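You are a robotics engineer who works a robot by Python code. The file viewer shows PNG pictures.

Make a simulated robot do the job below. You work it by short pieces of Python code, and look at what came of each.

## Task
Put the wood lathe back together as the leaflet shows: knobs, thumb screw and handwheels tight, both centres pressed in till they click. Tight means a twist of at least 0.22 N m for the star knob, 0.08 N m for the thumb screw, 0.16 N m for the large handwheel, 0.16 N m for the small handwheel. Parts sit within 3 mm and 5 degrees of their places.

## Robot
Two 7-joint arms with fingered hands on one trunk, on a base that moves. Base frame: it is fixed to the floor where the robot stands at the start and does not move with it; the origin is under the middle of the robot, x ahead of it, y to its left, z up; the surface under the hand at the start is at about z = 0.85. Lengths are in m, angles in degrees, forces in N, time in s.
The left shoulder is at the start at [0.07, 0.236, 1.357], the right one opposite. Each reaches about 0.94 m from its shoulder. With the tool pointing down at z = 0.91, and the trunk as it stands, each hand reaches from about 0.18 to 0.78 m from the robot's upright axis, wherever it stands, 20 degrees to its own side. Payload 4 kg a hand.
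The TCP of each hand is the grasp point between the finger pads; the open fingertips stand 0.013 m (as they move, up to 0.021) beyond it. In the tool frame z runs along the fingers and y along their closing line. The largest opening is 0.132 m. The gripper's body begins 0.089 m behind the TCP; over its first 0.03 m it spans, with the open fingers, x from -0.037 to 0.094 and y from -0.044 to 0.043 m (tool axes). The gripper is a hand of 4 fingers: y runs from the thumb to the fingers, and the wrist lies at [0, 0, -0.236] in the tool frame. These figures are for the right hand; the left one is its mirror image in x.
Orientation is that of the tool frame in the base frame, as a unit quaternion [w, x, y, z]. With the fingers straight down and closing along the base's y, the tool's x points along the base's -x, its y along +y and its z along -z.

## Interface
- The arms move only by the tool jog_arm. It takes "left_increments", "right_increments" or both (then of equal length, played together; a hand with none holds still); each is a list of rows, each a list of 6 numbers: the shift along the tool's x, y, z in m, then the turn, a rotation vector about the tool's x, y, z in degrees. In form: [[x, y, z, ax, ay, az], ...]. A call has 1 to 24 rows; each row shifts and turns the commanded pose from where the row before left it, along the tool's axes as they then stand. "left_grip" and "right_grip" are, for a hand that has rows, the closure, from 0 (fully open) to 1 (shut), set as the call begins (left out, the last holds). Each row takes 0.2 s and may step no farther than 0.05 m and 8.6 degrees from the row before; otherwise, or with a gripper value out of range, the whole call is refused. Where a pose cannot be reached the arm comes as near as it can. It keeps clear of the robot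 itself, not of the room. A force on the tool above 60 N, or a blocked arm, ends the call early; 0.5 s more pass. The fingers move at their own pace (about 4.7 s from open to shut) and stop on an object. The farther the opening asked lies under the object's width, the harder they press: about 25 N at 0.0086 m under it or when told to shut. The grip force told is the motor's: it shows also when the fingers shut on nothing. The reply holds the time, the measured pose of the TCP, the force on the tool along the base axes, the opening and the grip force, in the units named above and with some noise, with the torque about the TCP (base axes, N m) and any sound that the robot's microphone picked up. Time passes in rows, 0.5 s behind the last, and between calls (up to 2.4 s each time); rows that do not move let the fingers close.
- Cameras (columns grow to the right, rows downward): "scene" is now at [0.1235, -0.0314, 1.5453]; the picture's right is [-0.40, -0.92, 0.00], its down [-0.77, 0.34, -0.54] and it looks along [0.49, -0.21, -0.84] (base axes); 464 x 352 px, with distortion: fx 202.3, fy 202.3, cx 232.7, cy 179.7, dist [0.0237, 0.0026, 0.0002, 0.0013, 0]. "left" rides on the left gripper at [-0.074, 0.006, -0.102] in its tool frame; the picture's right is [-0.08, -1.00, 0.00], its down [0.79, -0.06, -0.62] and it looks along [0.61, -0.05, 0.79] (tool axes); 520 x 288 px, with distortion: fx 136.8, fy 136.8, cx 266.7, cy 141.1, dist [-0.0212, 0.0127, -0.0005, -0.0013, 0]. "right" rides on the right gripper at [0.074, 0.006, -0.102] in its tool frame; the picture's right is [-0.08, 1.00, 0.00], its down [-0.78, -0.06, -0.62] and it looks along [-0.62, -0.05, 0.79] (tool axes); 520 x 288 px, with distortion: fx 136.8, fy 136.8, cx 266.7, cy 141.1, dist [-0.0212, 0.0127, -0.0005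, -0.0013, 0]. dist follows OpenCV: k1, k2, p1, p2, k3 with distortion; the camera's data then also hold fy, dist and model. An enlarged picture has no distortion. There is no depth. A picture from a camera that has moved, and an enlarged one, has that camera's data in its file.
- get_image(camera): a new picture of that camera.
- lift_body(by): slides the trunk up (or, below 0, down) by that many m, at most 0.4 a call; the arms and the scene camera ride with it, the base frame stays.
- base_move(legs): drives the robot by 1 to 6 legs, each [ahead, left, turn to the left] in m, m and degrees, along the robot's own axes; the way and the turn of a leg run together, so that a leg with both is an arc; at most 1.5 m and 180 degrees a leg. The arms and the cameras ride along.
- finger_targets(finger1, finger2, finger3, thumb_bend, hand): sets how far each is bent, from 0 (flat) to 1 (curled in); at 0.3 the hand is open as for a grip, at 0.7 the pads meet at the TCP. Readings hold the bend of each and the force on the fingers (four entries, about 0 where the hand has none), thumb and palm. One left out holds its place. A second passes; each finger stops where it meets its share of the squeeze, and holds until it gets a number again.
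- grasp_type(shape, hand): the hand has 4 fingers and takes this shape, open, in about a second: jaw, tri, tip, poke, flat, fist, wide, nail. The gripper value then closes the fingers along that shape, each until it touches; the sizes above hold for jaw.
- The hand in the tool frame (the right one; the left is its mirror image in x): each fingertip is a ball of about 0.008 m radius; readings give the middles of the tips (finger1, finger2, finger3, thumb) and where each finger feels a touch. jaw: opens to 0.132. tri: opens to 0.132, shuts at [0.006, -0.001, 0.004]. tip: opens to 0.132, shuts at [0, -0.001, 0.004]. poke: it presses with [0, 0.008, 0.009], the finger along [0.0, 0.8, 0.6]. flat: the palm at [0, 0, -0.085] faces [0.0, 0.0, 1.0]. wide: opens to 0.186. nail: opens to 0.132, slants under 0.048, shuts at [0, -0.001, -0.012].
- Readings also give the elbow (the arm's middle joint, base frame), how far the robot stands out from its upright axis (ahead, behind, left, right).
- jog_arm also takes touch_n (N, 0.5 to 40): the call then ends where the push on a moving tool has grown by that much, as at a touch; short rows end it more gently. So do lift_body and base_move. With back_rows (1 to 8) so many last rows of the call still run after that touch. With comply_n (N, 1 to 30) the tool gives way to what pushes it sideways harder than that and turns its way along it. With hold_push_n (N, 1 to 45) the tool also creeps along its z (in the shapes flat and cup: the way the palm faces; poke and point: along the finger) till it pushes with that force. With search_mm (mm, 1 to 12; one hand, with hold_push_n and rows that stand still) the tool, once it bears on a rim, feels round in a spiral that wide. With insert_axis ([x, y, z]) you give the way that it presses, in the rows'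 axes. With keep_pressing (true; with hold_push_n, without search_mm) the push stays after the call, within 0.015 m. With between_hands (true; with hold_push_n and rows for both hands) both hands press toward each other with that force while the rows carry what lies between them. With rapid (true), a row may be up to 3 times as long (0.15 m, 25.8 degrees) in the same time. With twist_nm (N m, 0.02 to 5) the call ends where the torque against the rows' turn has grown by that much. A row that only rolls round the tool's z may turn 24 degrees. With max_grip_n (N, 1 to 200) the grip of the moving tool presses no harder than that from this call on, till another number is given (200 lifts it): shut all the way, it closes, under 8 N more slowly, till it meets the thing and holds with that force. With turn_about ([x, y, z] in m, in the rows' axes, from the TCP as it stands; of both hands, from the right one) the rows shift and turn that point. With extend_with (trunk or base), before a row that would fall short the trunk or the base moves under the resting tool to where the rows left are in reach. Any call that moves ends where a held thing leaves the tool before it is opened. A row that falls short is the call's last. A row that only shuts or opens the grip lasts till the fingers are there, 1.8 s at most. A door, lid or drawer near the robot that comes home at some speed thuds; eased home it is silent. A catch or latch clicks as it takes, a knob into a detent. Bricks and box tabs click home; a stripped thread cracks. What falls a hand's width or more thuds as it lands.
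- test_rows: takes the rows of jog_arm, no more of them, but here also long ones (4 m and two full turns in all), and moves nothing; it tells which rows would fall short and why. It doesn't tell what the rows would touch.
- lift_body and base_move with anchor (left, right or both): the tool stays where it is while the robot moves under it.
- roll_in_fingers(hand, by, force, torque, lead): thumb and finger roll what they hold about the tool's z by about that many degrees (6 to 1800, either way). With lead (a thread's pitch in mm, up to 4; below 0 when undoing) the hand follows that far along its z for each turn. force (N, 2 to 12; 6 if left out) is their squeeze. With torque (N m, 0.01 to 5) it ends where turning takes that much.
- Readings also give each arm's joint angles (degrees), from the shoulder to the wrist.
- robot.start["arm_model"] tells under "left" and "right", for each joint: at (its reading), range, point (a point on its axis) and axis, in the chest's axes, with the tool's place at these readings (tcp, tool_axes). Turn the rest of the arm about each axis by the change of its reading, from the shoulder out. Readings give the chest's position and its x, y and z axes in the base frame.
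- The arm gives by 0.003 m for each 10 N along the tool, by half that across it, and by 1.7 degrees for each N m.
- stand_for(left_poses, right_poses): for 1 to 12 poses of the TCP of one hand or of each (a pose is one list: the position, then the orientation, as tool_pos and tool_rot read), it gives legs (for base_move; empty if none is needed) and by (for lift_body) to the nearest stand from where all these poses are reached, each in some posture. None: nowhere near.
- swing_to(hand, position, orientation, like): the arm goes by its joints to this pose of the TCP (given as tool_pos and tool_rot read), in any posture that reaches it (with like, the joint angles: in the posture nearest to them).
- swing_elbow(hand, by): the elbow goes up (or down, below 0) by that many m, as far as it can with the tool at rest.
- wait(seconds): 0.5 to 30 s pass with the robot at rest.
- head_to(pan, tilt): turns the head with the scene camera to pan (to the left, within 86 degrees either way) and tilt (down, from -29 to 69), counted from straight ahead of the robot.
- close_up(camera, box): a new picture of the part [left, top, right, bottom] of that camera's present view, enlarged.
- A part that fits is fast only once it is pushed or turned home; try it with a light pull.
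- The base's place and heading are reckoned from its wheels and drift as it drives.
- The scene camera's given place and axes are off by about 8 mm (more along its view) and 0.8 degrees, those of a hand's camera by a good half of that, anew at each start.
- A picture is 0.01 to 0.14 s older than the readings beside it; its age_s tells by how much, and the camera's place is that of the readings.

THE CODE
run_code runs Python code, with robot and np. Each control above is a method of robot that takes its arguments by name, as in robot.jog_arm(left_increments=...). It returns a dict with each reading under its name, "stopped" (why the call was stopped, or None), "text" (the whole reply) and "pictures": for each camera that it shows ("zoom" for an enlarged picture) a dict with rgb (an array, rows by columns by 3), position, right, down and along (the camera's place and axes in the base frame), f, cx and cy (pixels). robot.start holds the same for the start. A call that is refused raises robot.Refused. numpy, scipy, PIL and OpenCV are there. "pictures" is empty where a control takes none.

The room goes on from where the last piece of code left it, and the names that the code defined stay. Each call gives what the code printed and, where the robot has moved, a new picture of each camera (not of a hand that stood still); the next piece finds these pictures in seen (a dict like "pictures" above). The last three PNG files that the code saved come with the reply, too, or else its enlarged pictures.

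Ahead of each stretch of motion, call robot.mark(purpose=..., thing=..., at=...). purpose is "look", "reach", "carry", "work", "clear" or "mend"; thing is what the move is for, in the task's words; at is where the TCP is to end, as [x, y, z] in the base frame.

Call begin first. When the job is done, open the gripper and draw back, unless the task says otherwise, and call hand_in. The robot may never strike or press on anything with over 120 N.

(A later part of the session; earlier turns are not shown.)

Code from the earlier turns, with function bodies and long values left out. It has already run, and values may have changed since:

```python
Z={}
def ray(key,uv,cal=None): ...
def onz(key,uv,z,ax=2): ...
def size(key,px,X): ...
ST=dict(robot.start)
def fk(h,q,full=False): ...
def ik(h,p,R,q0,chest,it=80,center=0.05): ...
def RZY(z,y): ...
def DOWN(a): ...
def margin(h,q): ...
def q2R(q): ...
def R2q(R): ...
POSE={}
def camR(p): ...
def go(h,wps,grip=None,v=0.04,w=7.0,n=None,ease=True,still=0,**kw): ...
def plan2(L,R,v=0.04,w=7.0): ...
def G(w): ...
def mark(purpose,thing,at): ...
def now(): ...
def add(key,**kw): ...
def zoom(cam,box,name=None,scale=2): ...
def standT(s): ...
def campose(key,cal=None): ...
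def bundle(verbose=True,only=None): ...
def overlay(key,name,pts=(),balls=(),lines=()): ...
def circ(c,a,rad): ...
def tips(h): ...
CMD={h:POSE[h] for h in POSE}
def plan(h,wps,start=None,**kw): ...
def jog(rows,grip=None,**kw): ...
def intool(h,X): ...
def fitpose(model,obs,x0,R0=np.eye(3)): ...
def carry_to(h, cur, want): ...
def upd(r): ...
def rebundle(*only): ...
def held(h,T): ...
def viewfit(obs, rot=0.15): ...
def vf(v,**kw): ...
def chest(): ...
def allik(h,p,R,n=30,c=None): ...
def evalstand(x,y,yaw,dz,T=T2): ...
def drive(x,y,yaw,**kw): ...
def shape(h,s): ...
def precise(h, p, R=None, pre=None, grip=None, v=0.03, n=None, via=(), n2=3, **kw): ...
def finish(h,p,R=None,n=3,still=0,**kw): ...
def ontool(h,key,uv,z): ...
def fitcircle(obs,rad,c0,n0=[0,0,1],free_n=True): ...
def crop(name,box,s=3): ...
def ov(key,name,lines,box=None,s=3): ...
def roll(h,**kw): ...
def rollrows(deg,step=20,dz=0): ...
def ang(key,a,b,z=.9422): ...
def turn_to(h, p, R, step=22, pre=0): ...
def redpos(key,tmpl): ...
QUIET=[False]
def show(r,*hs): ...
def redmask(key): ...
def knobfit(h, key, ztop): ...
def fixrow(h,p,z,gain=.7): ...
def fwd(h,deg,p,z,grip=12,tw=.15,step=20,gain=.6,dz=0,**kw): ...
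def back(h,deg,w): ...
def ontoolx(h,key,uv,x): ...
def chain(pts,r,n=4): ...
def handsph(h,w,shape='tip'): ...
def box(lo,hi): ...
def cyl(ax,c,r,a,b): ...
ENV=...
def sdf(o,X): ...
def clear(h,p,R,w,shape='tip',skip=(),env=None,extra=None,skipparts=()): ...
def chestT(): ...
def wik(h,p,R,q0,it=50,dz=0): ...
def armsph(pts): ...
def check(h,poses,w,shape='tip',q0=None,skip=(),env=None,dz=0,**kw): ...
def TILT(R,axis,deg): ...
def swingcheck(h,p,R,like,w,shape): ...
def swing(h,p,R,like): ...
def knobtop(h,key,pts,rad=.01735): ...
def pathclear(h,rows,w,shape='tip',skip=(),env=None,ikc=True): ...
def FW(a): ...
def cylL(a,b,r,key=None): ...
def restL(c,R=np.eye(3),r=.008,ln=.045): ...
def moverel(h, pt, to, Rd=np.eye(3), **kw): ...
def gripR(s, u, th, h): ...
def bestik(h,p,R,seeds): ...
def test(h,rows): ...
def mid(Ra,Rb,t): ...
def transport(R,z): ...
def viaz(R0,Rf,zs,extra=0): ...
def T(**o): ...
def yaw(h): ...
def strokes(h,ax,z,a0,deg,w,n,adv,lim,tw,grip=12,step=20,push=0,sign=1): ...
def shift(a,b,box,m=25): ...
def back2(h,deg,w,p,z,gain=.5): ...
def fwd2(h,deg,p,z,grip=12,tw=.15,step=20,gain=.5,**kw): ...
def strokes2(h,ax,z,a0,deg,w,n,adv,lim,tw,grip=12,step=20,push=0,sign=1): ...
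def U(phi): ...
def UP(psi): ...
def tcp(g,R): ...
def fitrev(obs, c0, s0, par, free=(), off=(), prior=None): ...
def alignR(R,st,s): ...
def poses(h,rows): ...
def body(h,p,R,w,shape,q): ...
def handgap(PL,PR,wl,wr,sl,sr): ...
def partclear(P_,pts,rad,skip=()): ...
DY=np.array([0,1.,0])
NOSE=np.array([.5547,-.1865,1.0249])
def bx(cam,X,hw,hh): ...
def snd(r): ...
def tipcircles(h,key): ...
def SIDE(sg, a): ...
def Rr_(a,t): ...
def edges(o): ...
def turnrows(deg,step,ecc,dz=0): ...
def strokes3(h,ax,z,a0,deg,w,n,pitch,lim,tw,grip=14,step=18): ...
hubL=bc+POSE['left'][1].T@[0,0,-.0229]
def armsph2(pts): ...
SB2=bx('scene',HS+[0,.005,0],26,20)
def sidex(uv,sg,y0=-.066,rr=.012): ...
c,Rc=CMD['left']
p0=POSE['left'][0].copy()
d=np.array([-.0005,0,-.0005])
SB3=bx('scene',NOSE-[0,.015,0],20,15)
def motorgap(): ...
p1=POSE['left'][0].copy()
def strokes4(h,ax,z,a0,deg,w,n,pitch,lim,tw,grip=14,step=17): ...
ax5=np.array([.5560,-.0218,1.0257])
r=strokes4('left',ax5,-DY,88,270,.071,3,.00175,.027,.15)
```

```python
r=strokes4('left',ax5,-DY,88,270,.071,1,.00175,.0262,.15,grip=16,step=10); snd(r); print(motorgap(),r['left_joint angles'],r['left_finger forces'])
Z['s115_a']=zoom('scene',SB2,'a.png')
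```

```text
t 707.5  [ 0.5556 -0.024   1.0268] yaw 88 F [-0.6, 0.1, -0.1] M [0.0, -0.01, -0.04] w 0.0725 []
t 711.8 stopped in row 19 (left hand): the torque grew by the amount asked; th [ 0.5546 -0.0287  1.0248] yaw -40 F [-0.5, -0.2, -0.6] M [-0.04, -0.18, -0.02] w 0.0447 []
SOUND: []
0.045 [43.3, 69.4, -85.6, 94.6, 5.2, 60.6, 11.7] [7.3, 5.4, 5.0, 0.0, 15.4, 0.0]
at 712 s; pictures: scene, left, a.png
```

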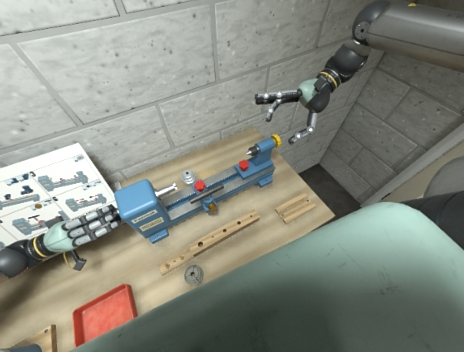

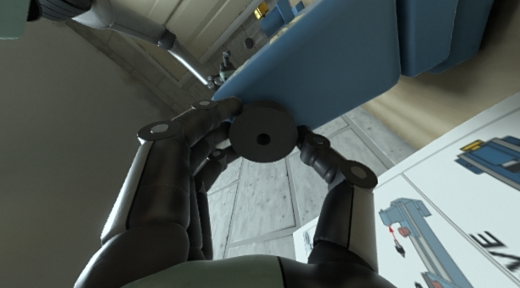

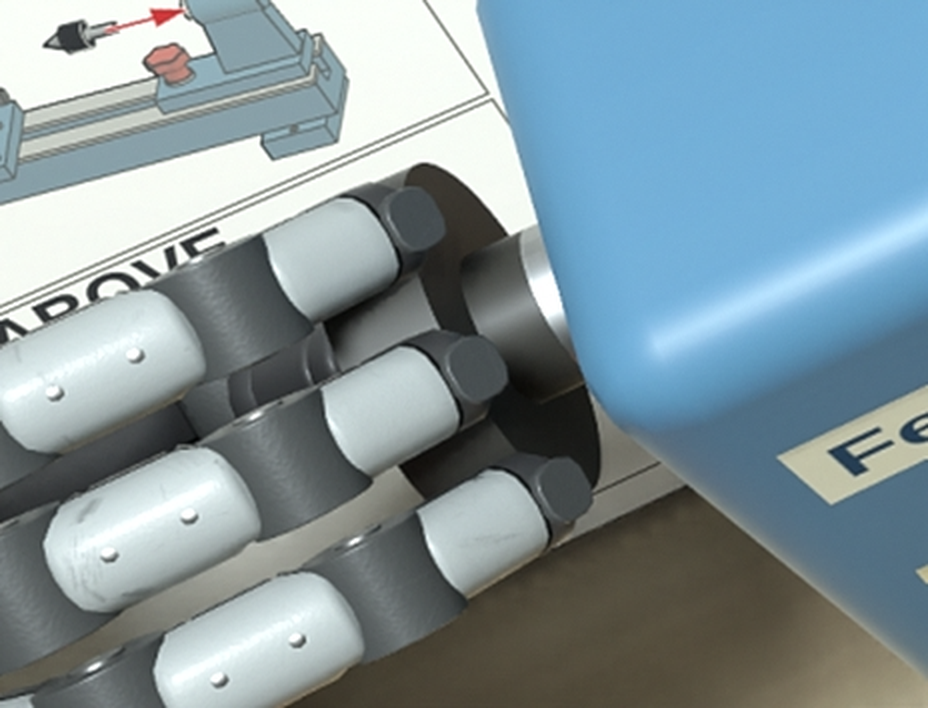

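```python
r=jog({'left':np.vstack([np.zeros((1,6)),rollrows(30,1.5)])},{'left':1.0},max_grip_n=22,twist_nm=.45); snd(r)
r=robot.wait(seconds=.5); upd(r); print(r['left_moment'],r['left_wrist_force'],yaw('left'))
```

```text
t 715.2 stopped in row 12 (left hand): the torque grew by the amount asked; th [ 0.5548 -0.0281  1.0247] yaw -52 F [0.2, -0.8, 0.1] M [-0.06, 0.27, -0.02] w 0.0447 []
SOUND: []
[-0.06, 0.32, -0.02] [0.1, -0.2, 0.3] -51.6928687425055
at 716 s; pictures: scene, left
```

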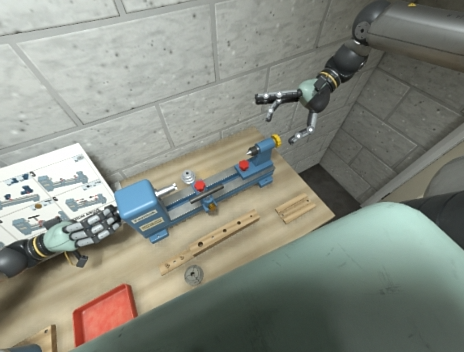

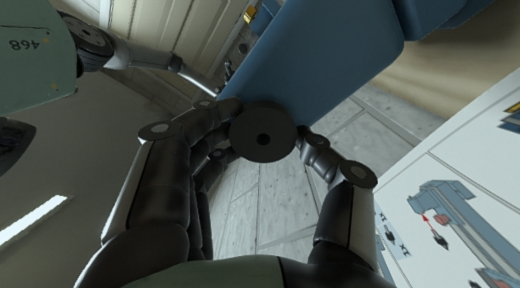

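```python
QUIET[0]=False
ENV['black2']=cyl(1,[.555,1.025],.029,-.039,-.022)
c,Rc=CMD['left']
W=[(c+[0,.035,.002],TILT(Rc,[1,0,0],5)),([.53,.05,1.15],TILT(Rc,[1,0,0],25))]
rows=plan('left',W,v=.02,w=5)
assert pathclear('left',rows,.085,'jaw')>.004 and test('left',rows)
mark('clear','large handwheel',W[-1][0])
r=jog({'left':np.vstack([np.zeros((1,6)),rows])},{'left':G(.10)}); snd(r); print(motorgap())
Z['s116_a']=zoom('scene',[95,115,305,275],'a.png')
Z['s116_b']=zoom('scene',[0,140,135,275],'b.png')
Z['s116_c']=zoom('scene',SB2,'c.png')
```

```text
clear [11, 14, 23, 33, 46, 55, 64, 76, 89, 95] (0.0114, 'mid', 'black2') 
 margins [49, 49, 48, 46, 44, 40, 36, 32, 29, 28] [ 53.  92. -64. 115. -37.  50.  -3.]
left every row is in reach
t 720.0 stopped: None
  * left joints allow a turn about the tool's z of [160.0, -170.0]
  left pos [0.5283 0.0513 1.1501] cmd-pos [ 1.7 -1.3 -0.1] z [ 0.0031 -0.9055 -0.4243] y [-0.7876 -0.2637  0.5569]
   F [0.1, 0.4, 0.4] M [-0.02, -0.02, 0.01] w 0.1 gf 0.1 ff [0.1, 0.1, 0.0, 0.0, 0.0, 0.1] q [69.4, 93.1, -79.4, 116.3, -37.4, 49.9, -3.3]
SOUND: []
0.199
at 720 s; pictures: scene, left, a.png, b.png, c.png
```

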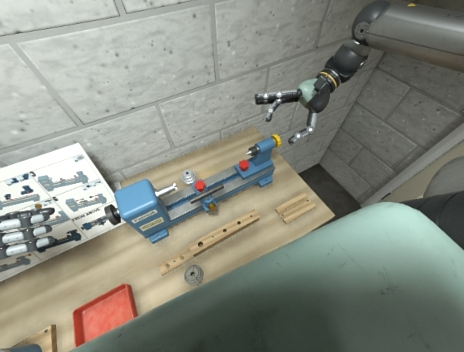

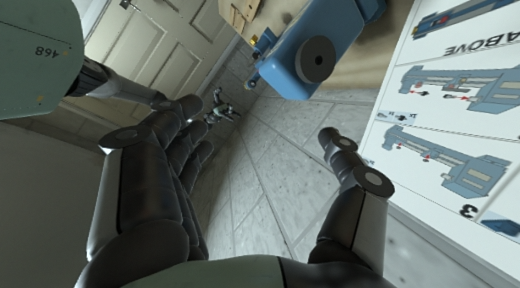

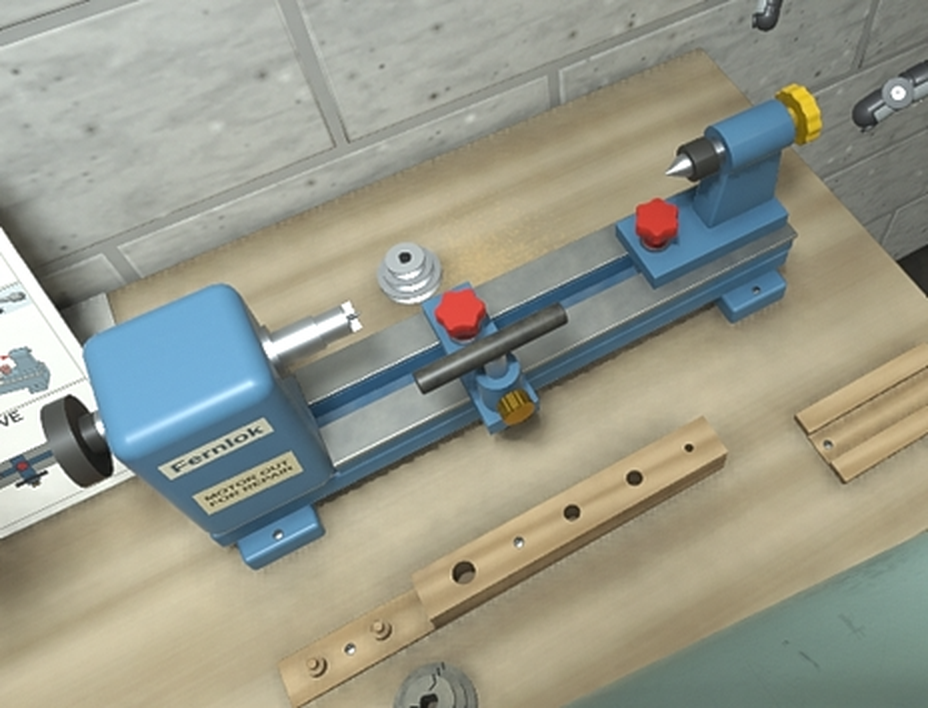

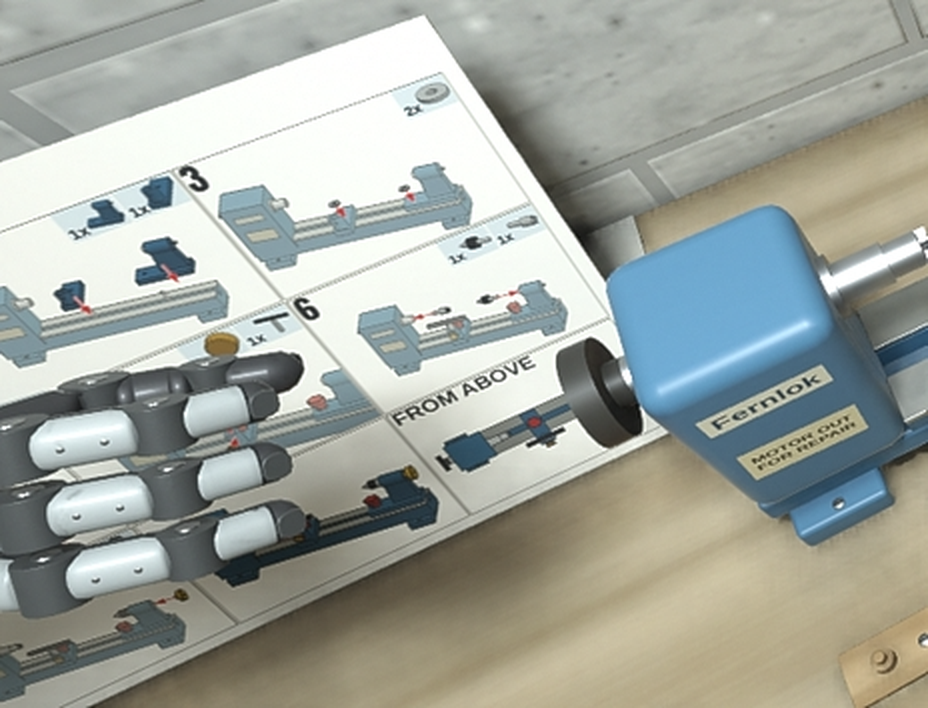

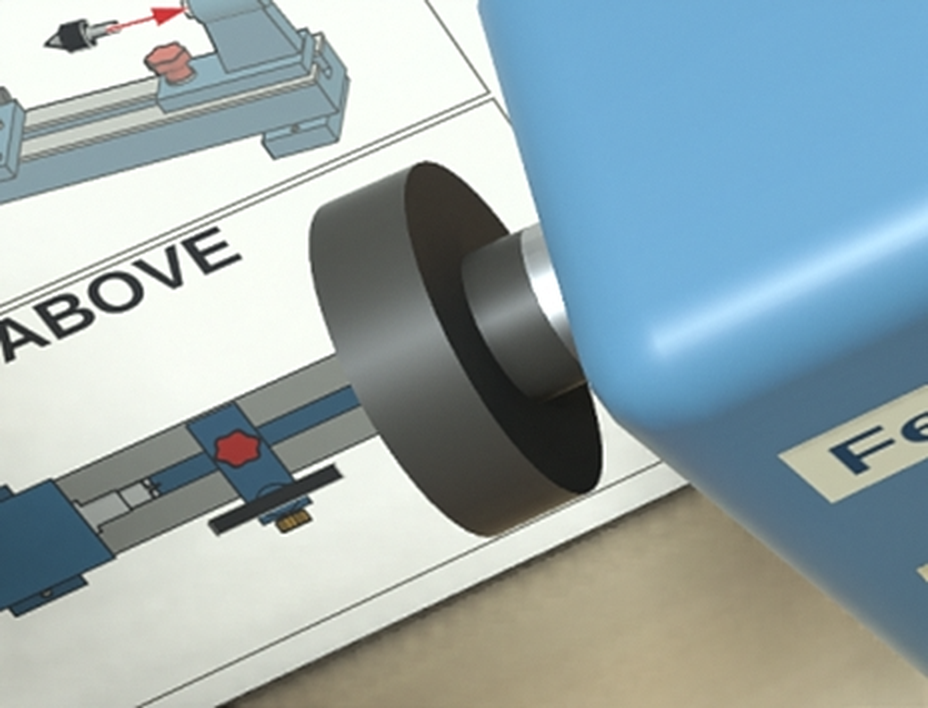

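```python
n_=np.array([-.779,0,.628]); o_=np.array([.619,0,.85])
def onleaf(k,uv):
    o,d=ray(k,uv); X=o+d*((o_-o)@n_)/(d@n_); return np.array([X[1],(X-o_)@[.628,0,.779]])
pts={'face':onleaf('s116_c',(85,519)),'nose':onleaf('s116_c',(124,500)),'knob1':onleaf('s116_c',(237,448)),'knob1b':onleaf('s110_a',(55,546)),'knob2':onleaf('s110_a',(318,426)),'barL':onleaf('s116_c',(212,527)),'barR':onleaf('s116_c',(339,470)),'screw':onleaf('s116_c',(297,527))}
sc=(.4556-.283)/(pts['knob1b'][0]-pts['knob2'][0])
for k,v in pts.items(): print(k,'y',round(-.283+(v[0]-pts['knob1'][0])*sc,4),'x',round(.5547+(v[1]-pts['knob1'][1])*sc,4))
Z['s117_a']=zoom('scene',bx('scene',[.51,-.283,.98],28,21),'a.png')
Z['s117_b']=zoom('scene',bx('scene',[.554,-.52,.99],26,20),'b.png')
Z['r117_a']=zoom('right',[215,20,335,215],'c.png')
```

```text
face y -0.1531 x 0.5531
nose y -0.1865 x 0.5542
knob1 y -0.283 x 0.5547
knob1b y -0.2843 x 0.5542
knob2 y -0.4569 x 0.5545
barL y -0.2313 x 0.4973
barR y -0.3407 x 0.4961
screw y -0.2871 x 0.4638
at 720 s; pictures: a.png, b.png, c.png
```

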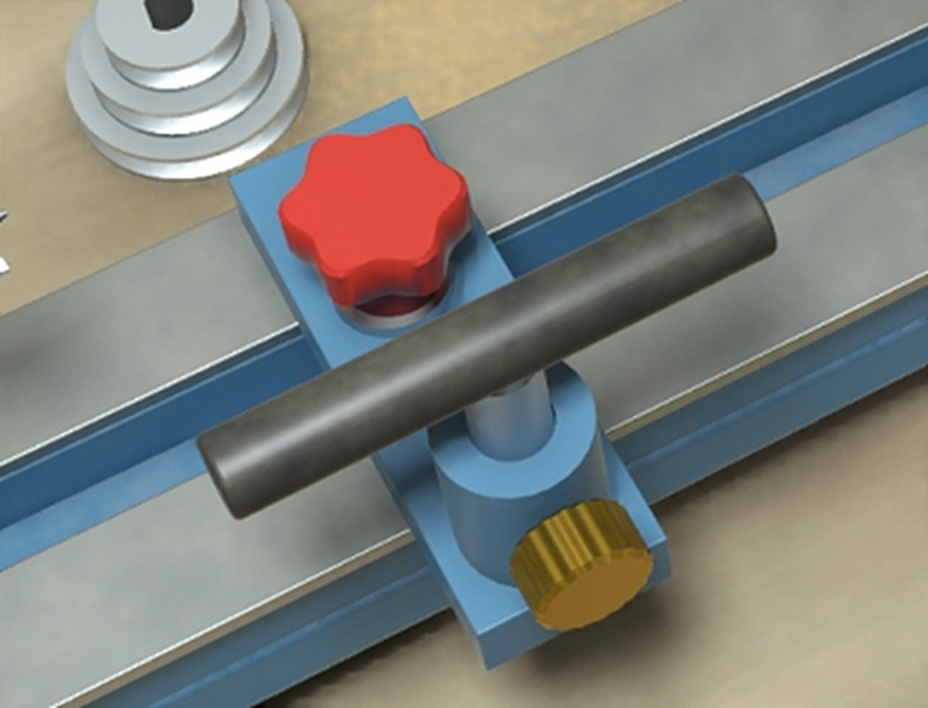

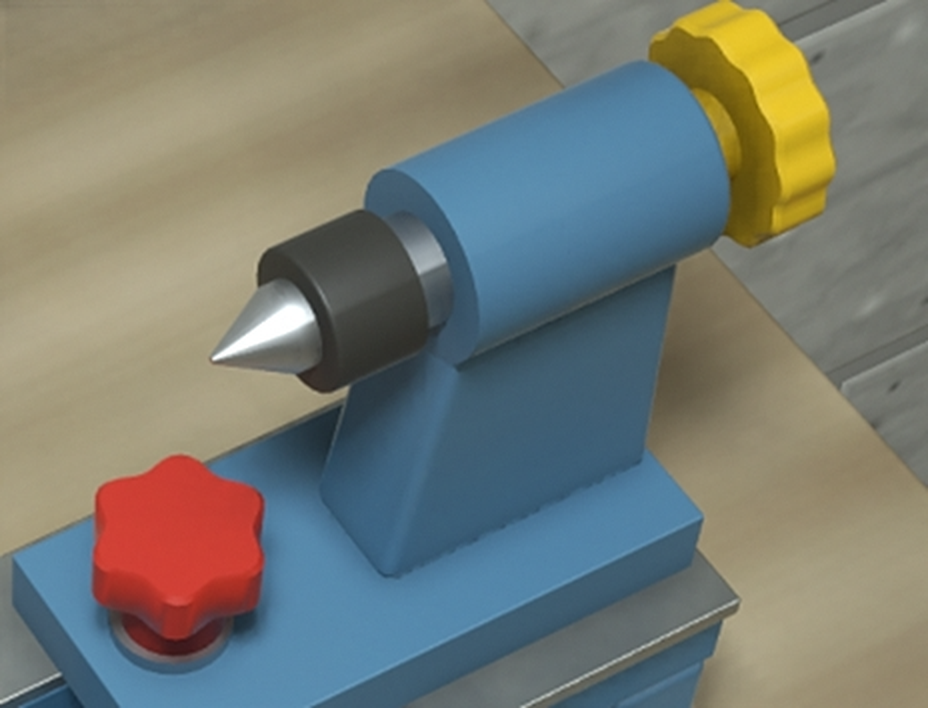

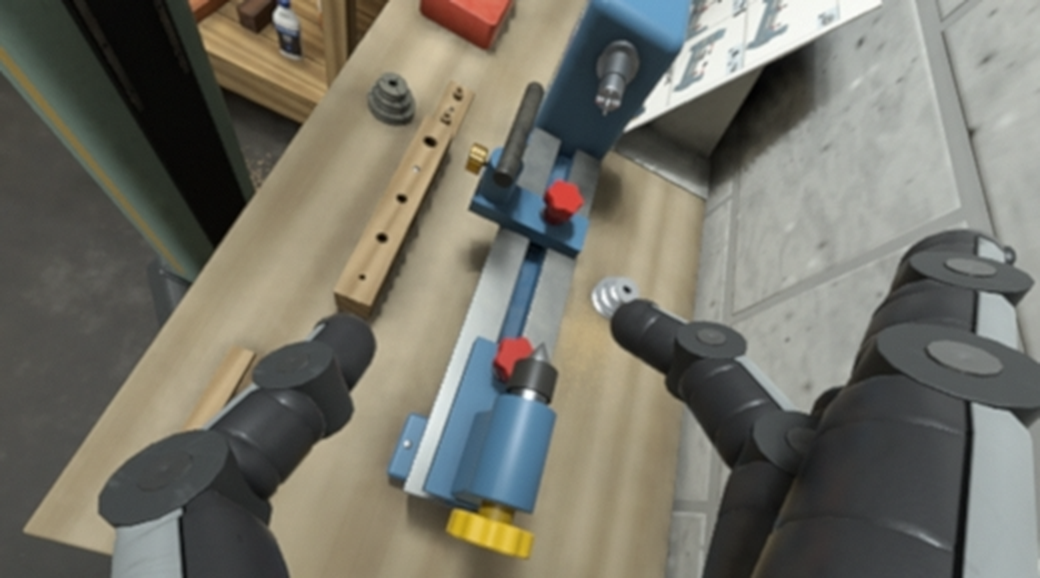

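```python
far=np.mean([onleaf('s116_c',uv)[1] for uv in [(100,459),(300,368)]]); near=np.mean([onleaf('s116_c',uv)[1] for uv in [(150,538),(350,443)]])
k=.090/(far-near); m=(far+near)/2
for nm,uv in dict(knob=(237,448),bar=(275,499),holder_far=(211,414),screw_end=(297,527)).items(): print(nm,round((onleaf('s116_c',uv)[1]-m)*k,4))
ang=lambda a,b:round(float(np.degrees(np.arctan2((b-a)[0],-(b-a)[1]))),2)
b1,b2=onz('s117_a',(60,700),.925),onz('s117_a',(920,286),.925); print('bed front edge',b1,ang(b1,b2))
a,b=onz('s117_a',(220,476),1.014),onz('s117_a',(755,214),1.014); print('bar',((a+b)/2).round(4),ang(a,b))
print('knob',onz('s117_a',(373,200),.9765).round(4))
a,b,c_=onz('s117_a',(229,178),.9422),onz('s117_a',(406,97),.9422),onz('s117_a',(479,633),.9422); print('holder',a.round(4),b.round(4),c_.round(4),ang(c_,a)-90)
b1,b2=onz('s117_b',(530,702),.925),onz('s117_b',(737,600),.925); a,b=onz('s117_b',(320,702),.9422),onz('s117_b',(701,517),.9422); print('tailstock',ang(a,b),'bed',ang(b1,b2))
print('tips',onz('s117_b',(210,360),1.0255).round(4),onz('s113_n',(567,296),1.0255).round(4))
```

```text
knob -0.0011
bar -0.0632
holder_far 0.0401
screw_end -0.0981
bed front edge [ 0.5109 -0.1858  0.925 ] -0.92
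bar [ 0.492  -0.2833  1.014 ] 0.2
knob [ 0.5538 -0.2819  0.9765]
holder [ 0.5955 -0.2623  0.9422] [ 0.5954 -0.3037  0.9422] [ 0.4745 -0.2628  0.9422] 0.21999999999999886
tailstock -0.19 bed -0.28
tips [ 0.5545 -0.459   1.0255] [ 0.5539 -0.2164  1.0255]
at 720 s; pictures: none, as the robot has not moved
```

Request:
hand_in()

```text
Handed in.
```

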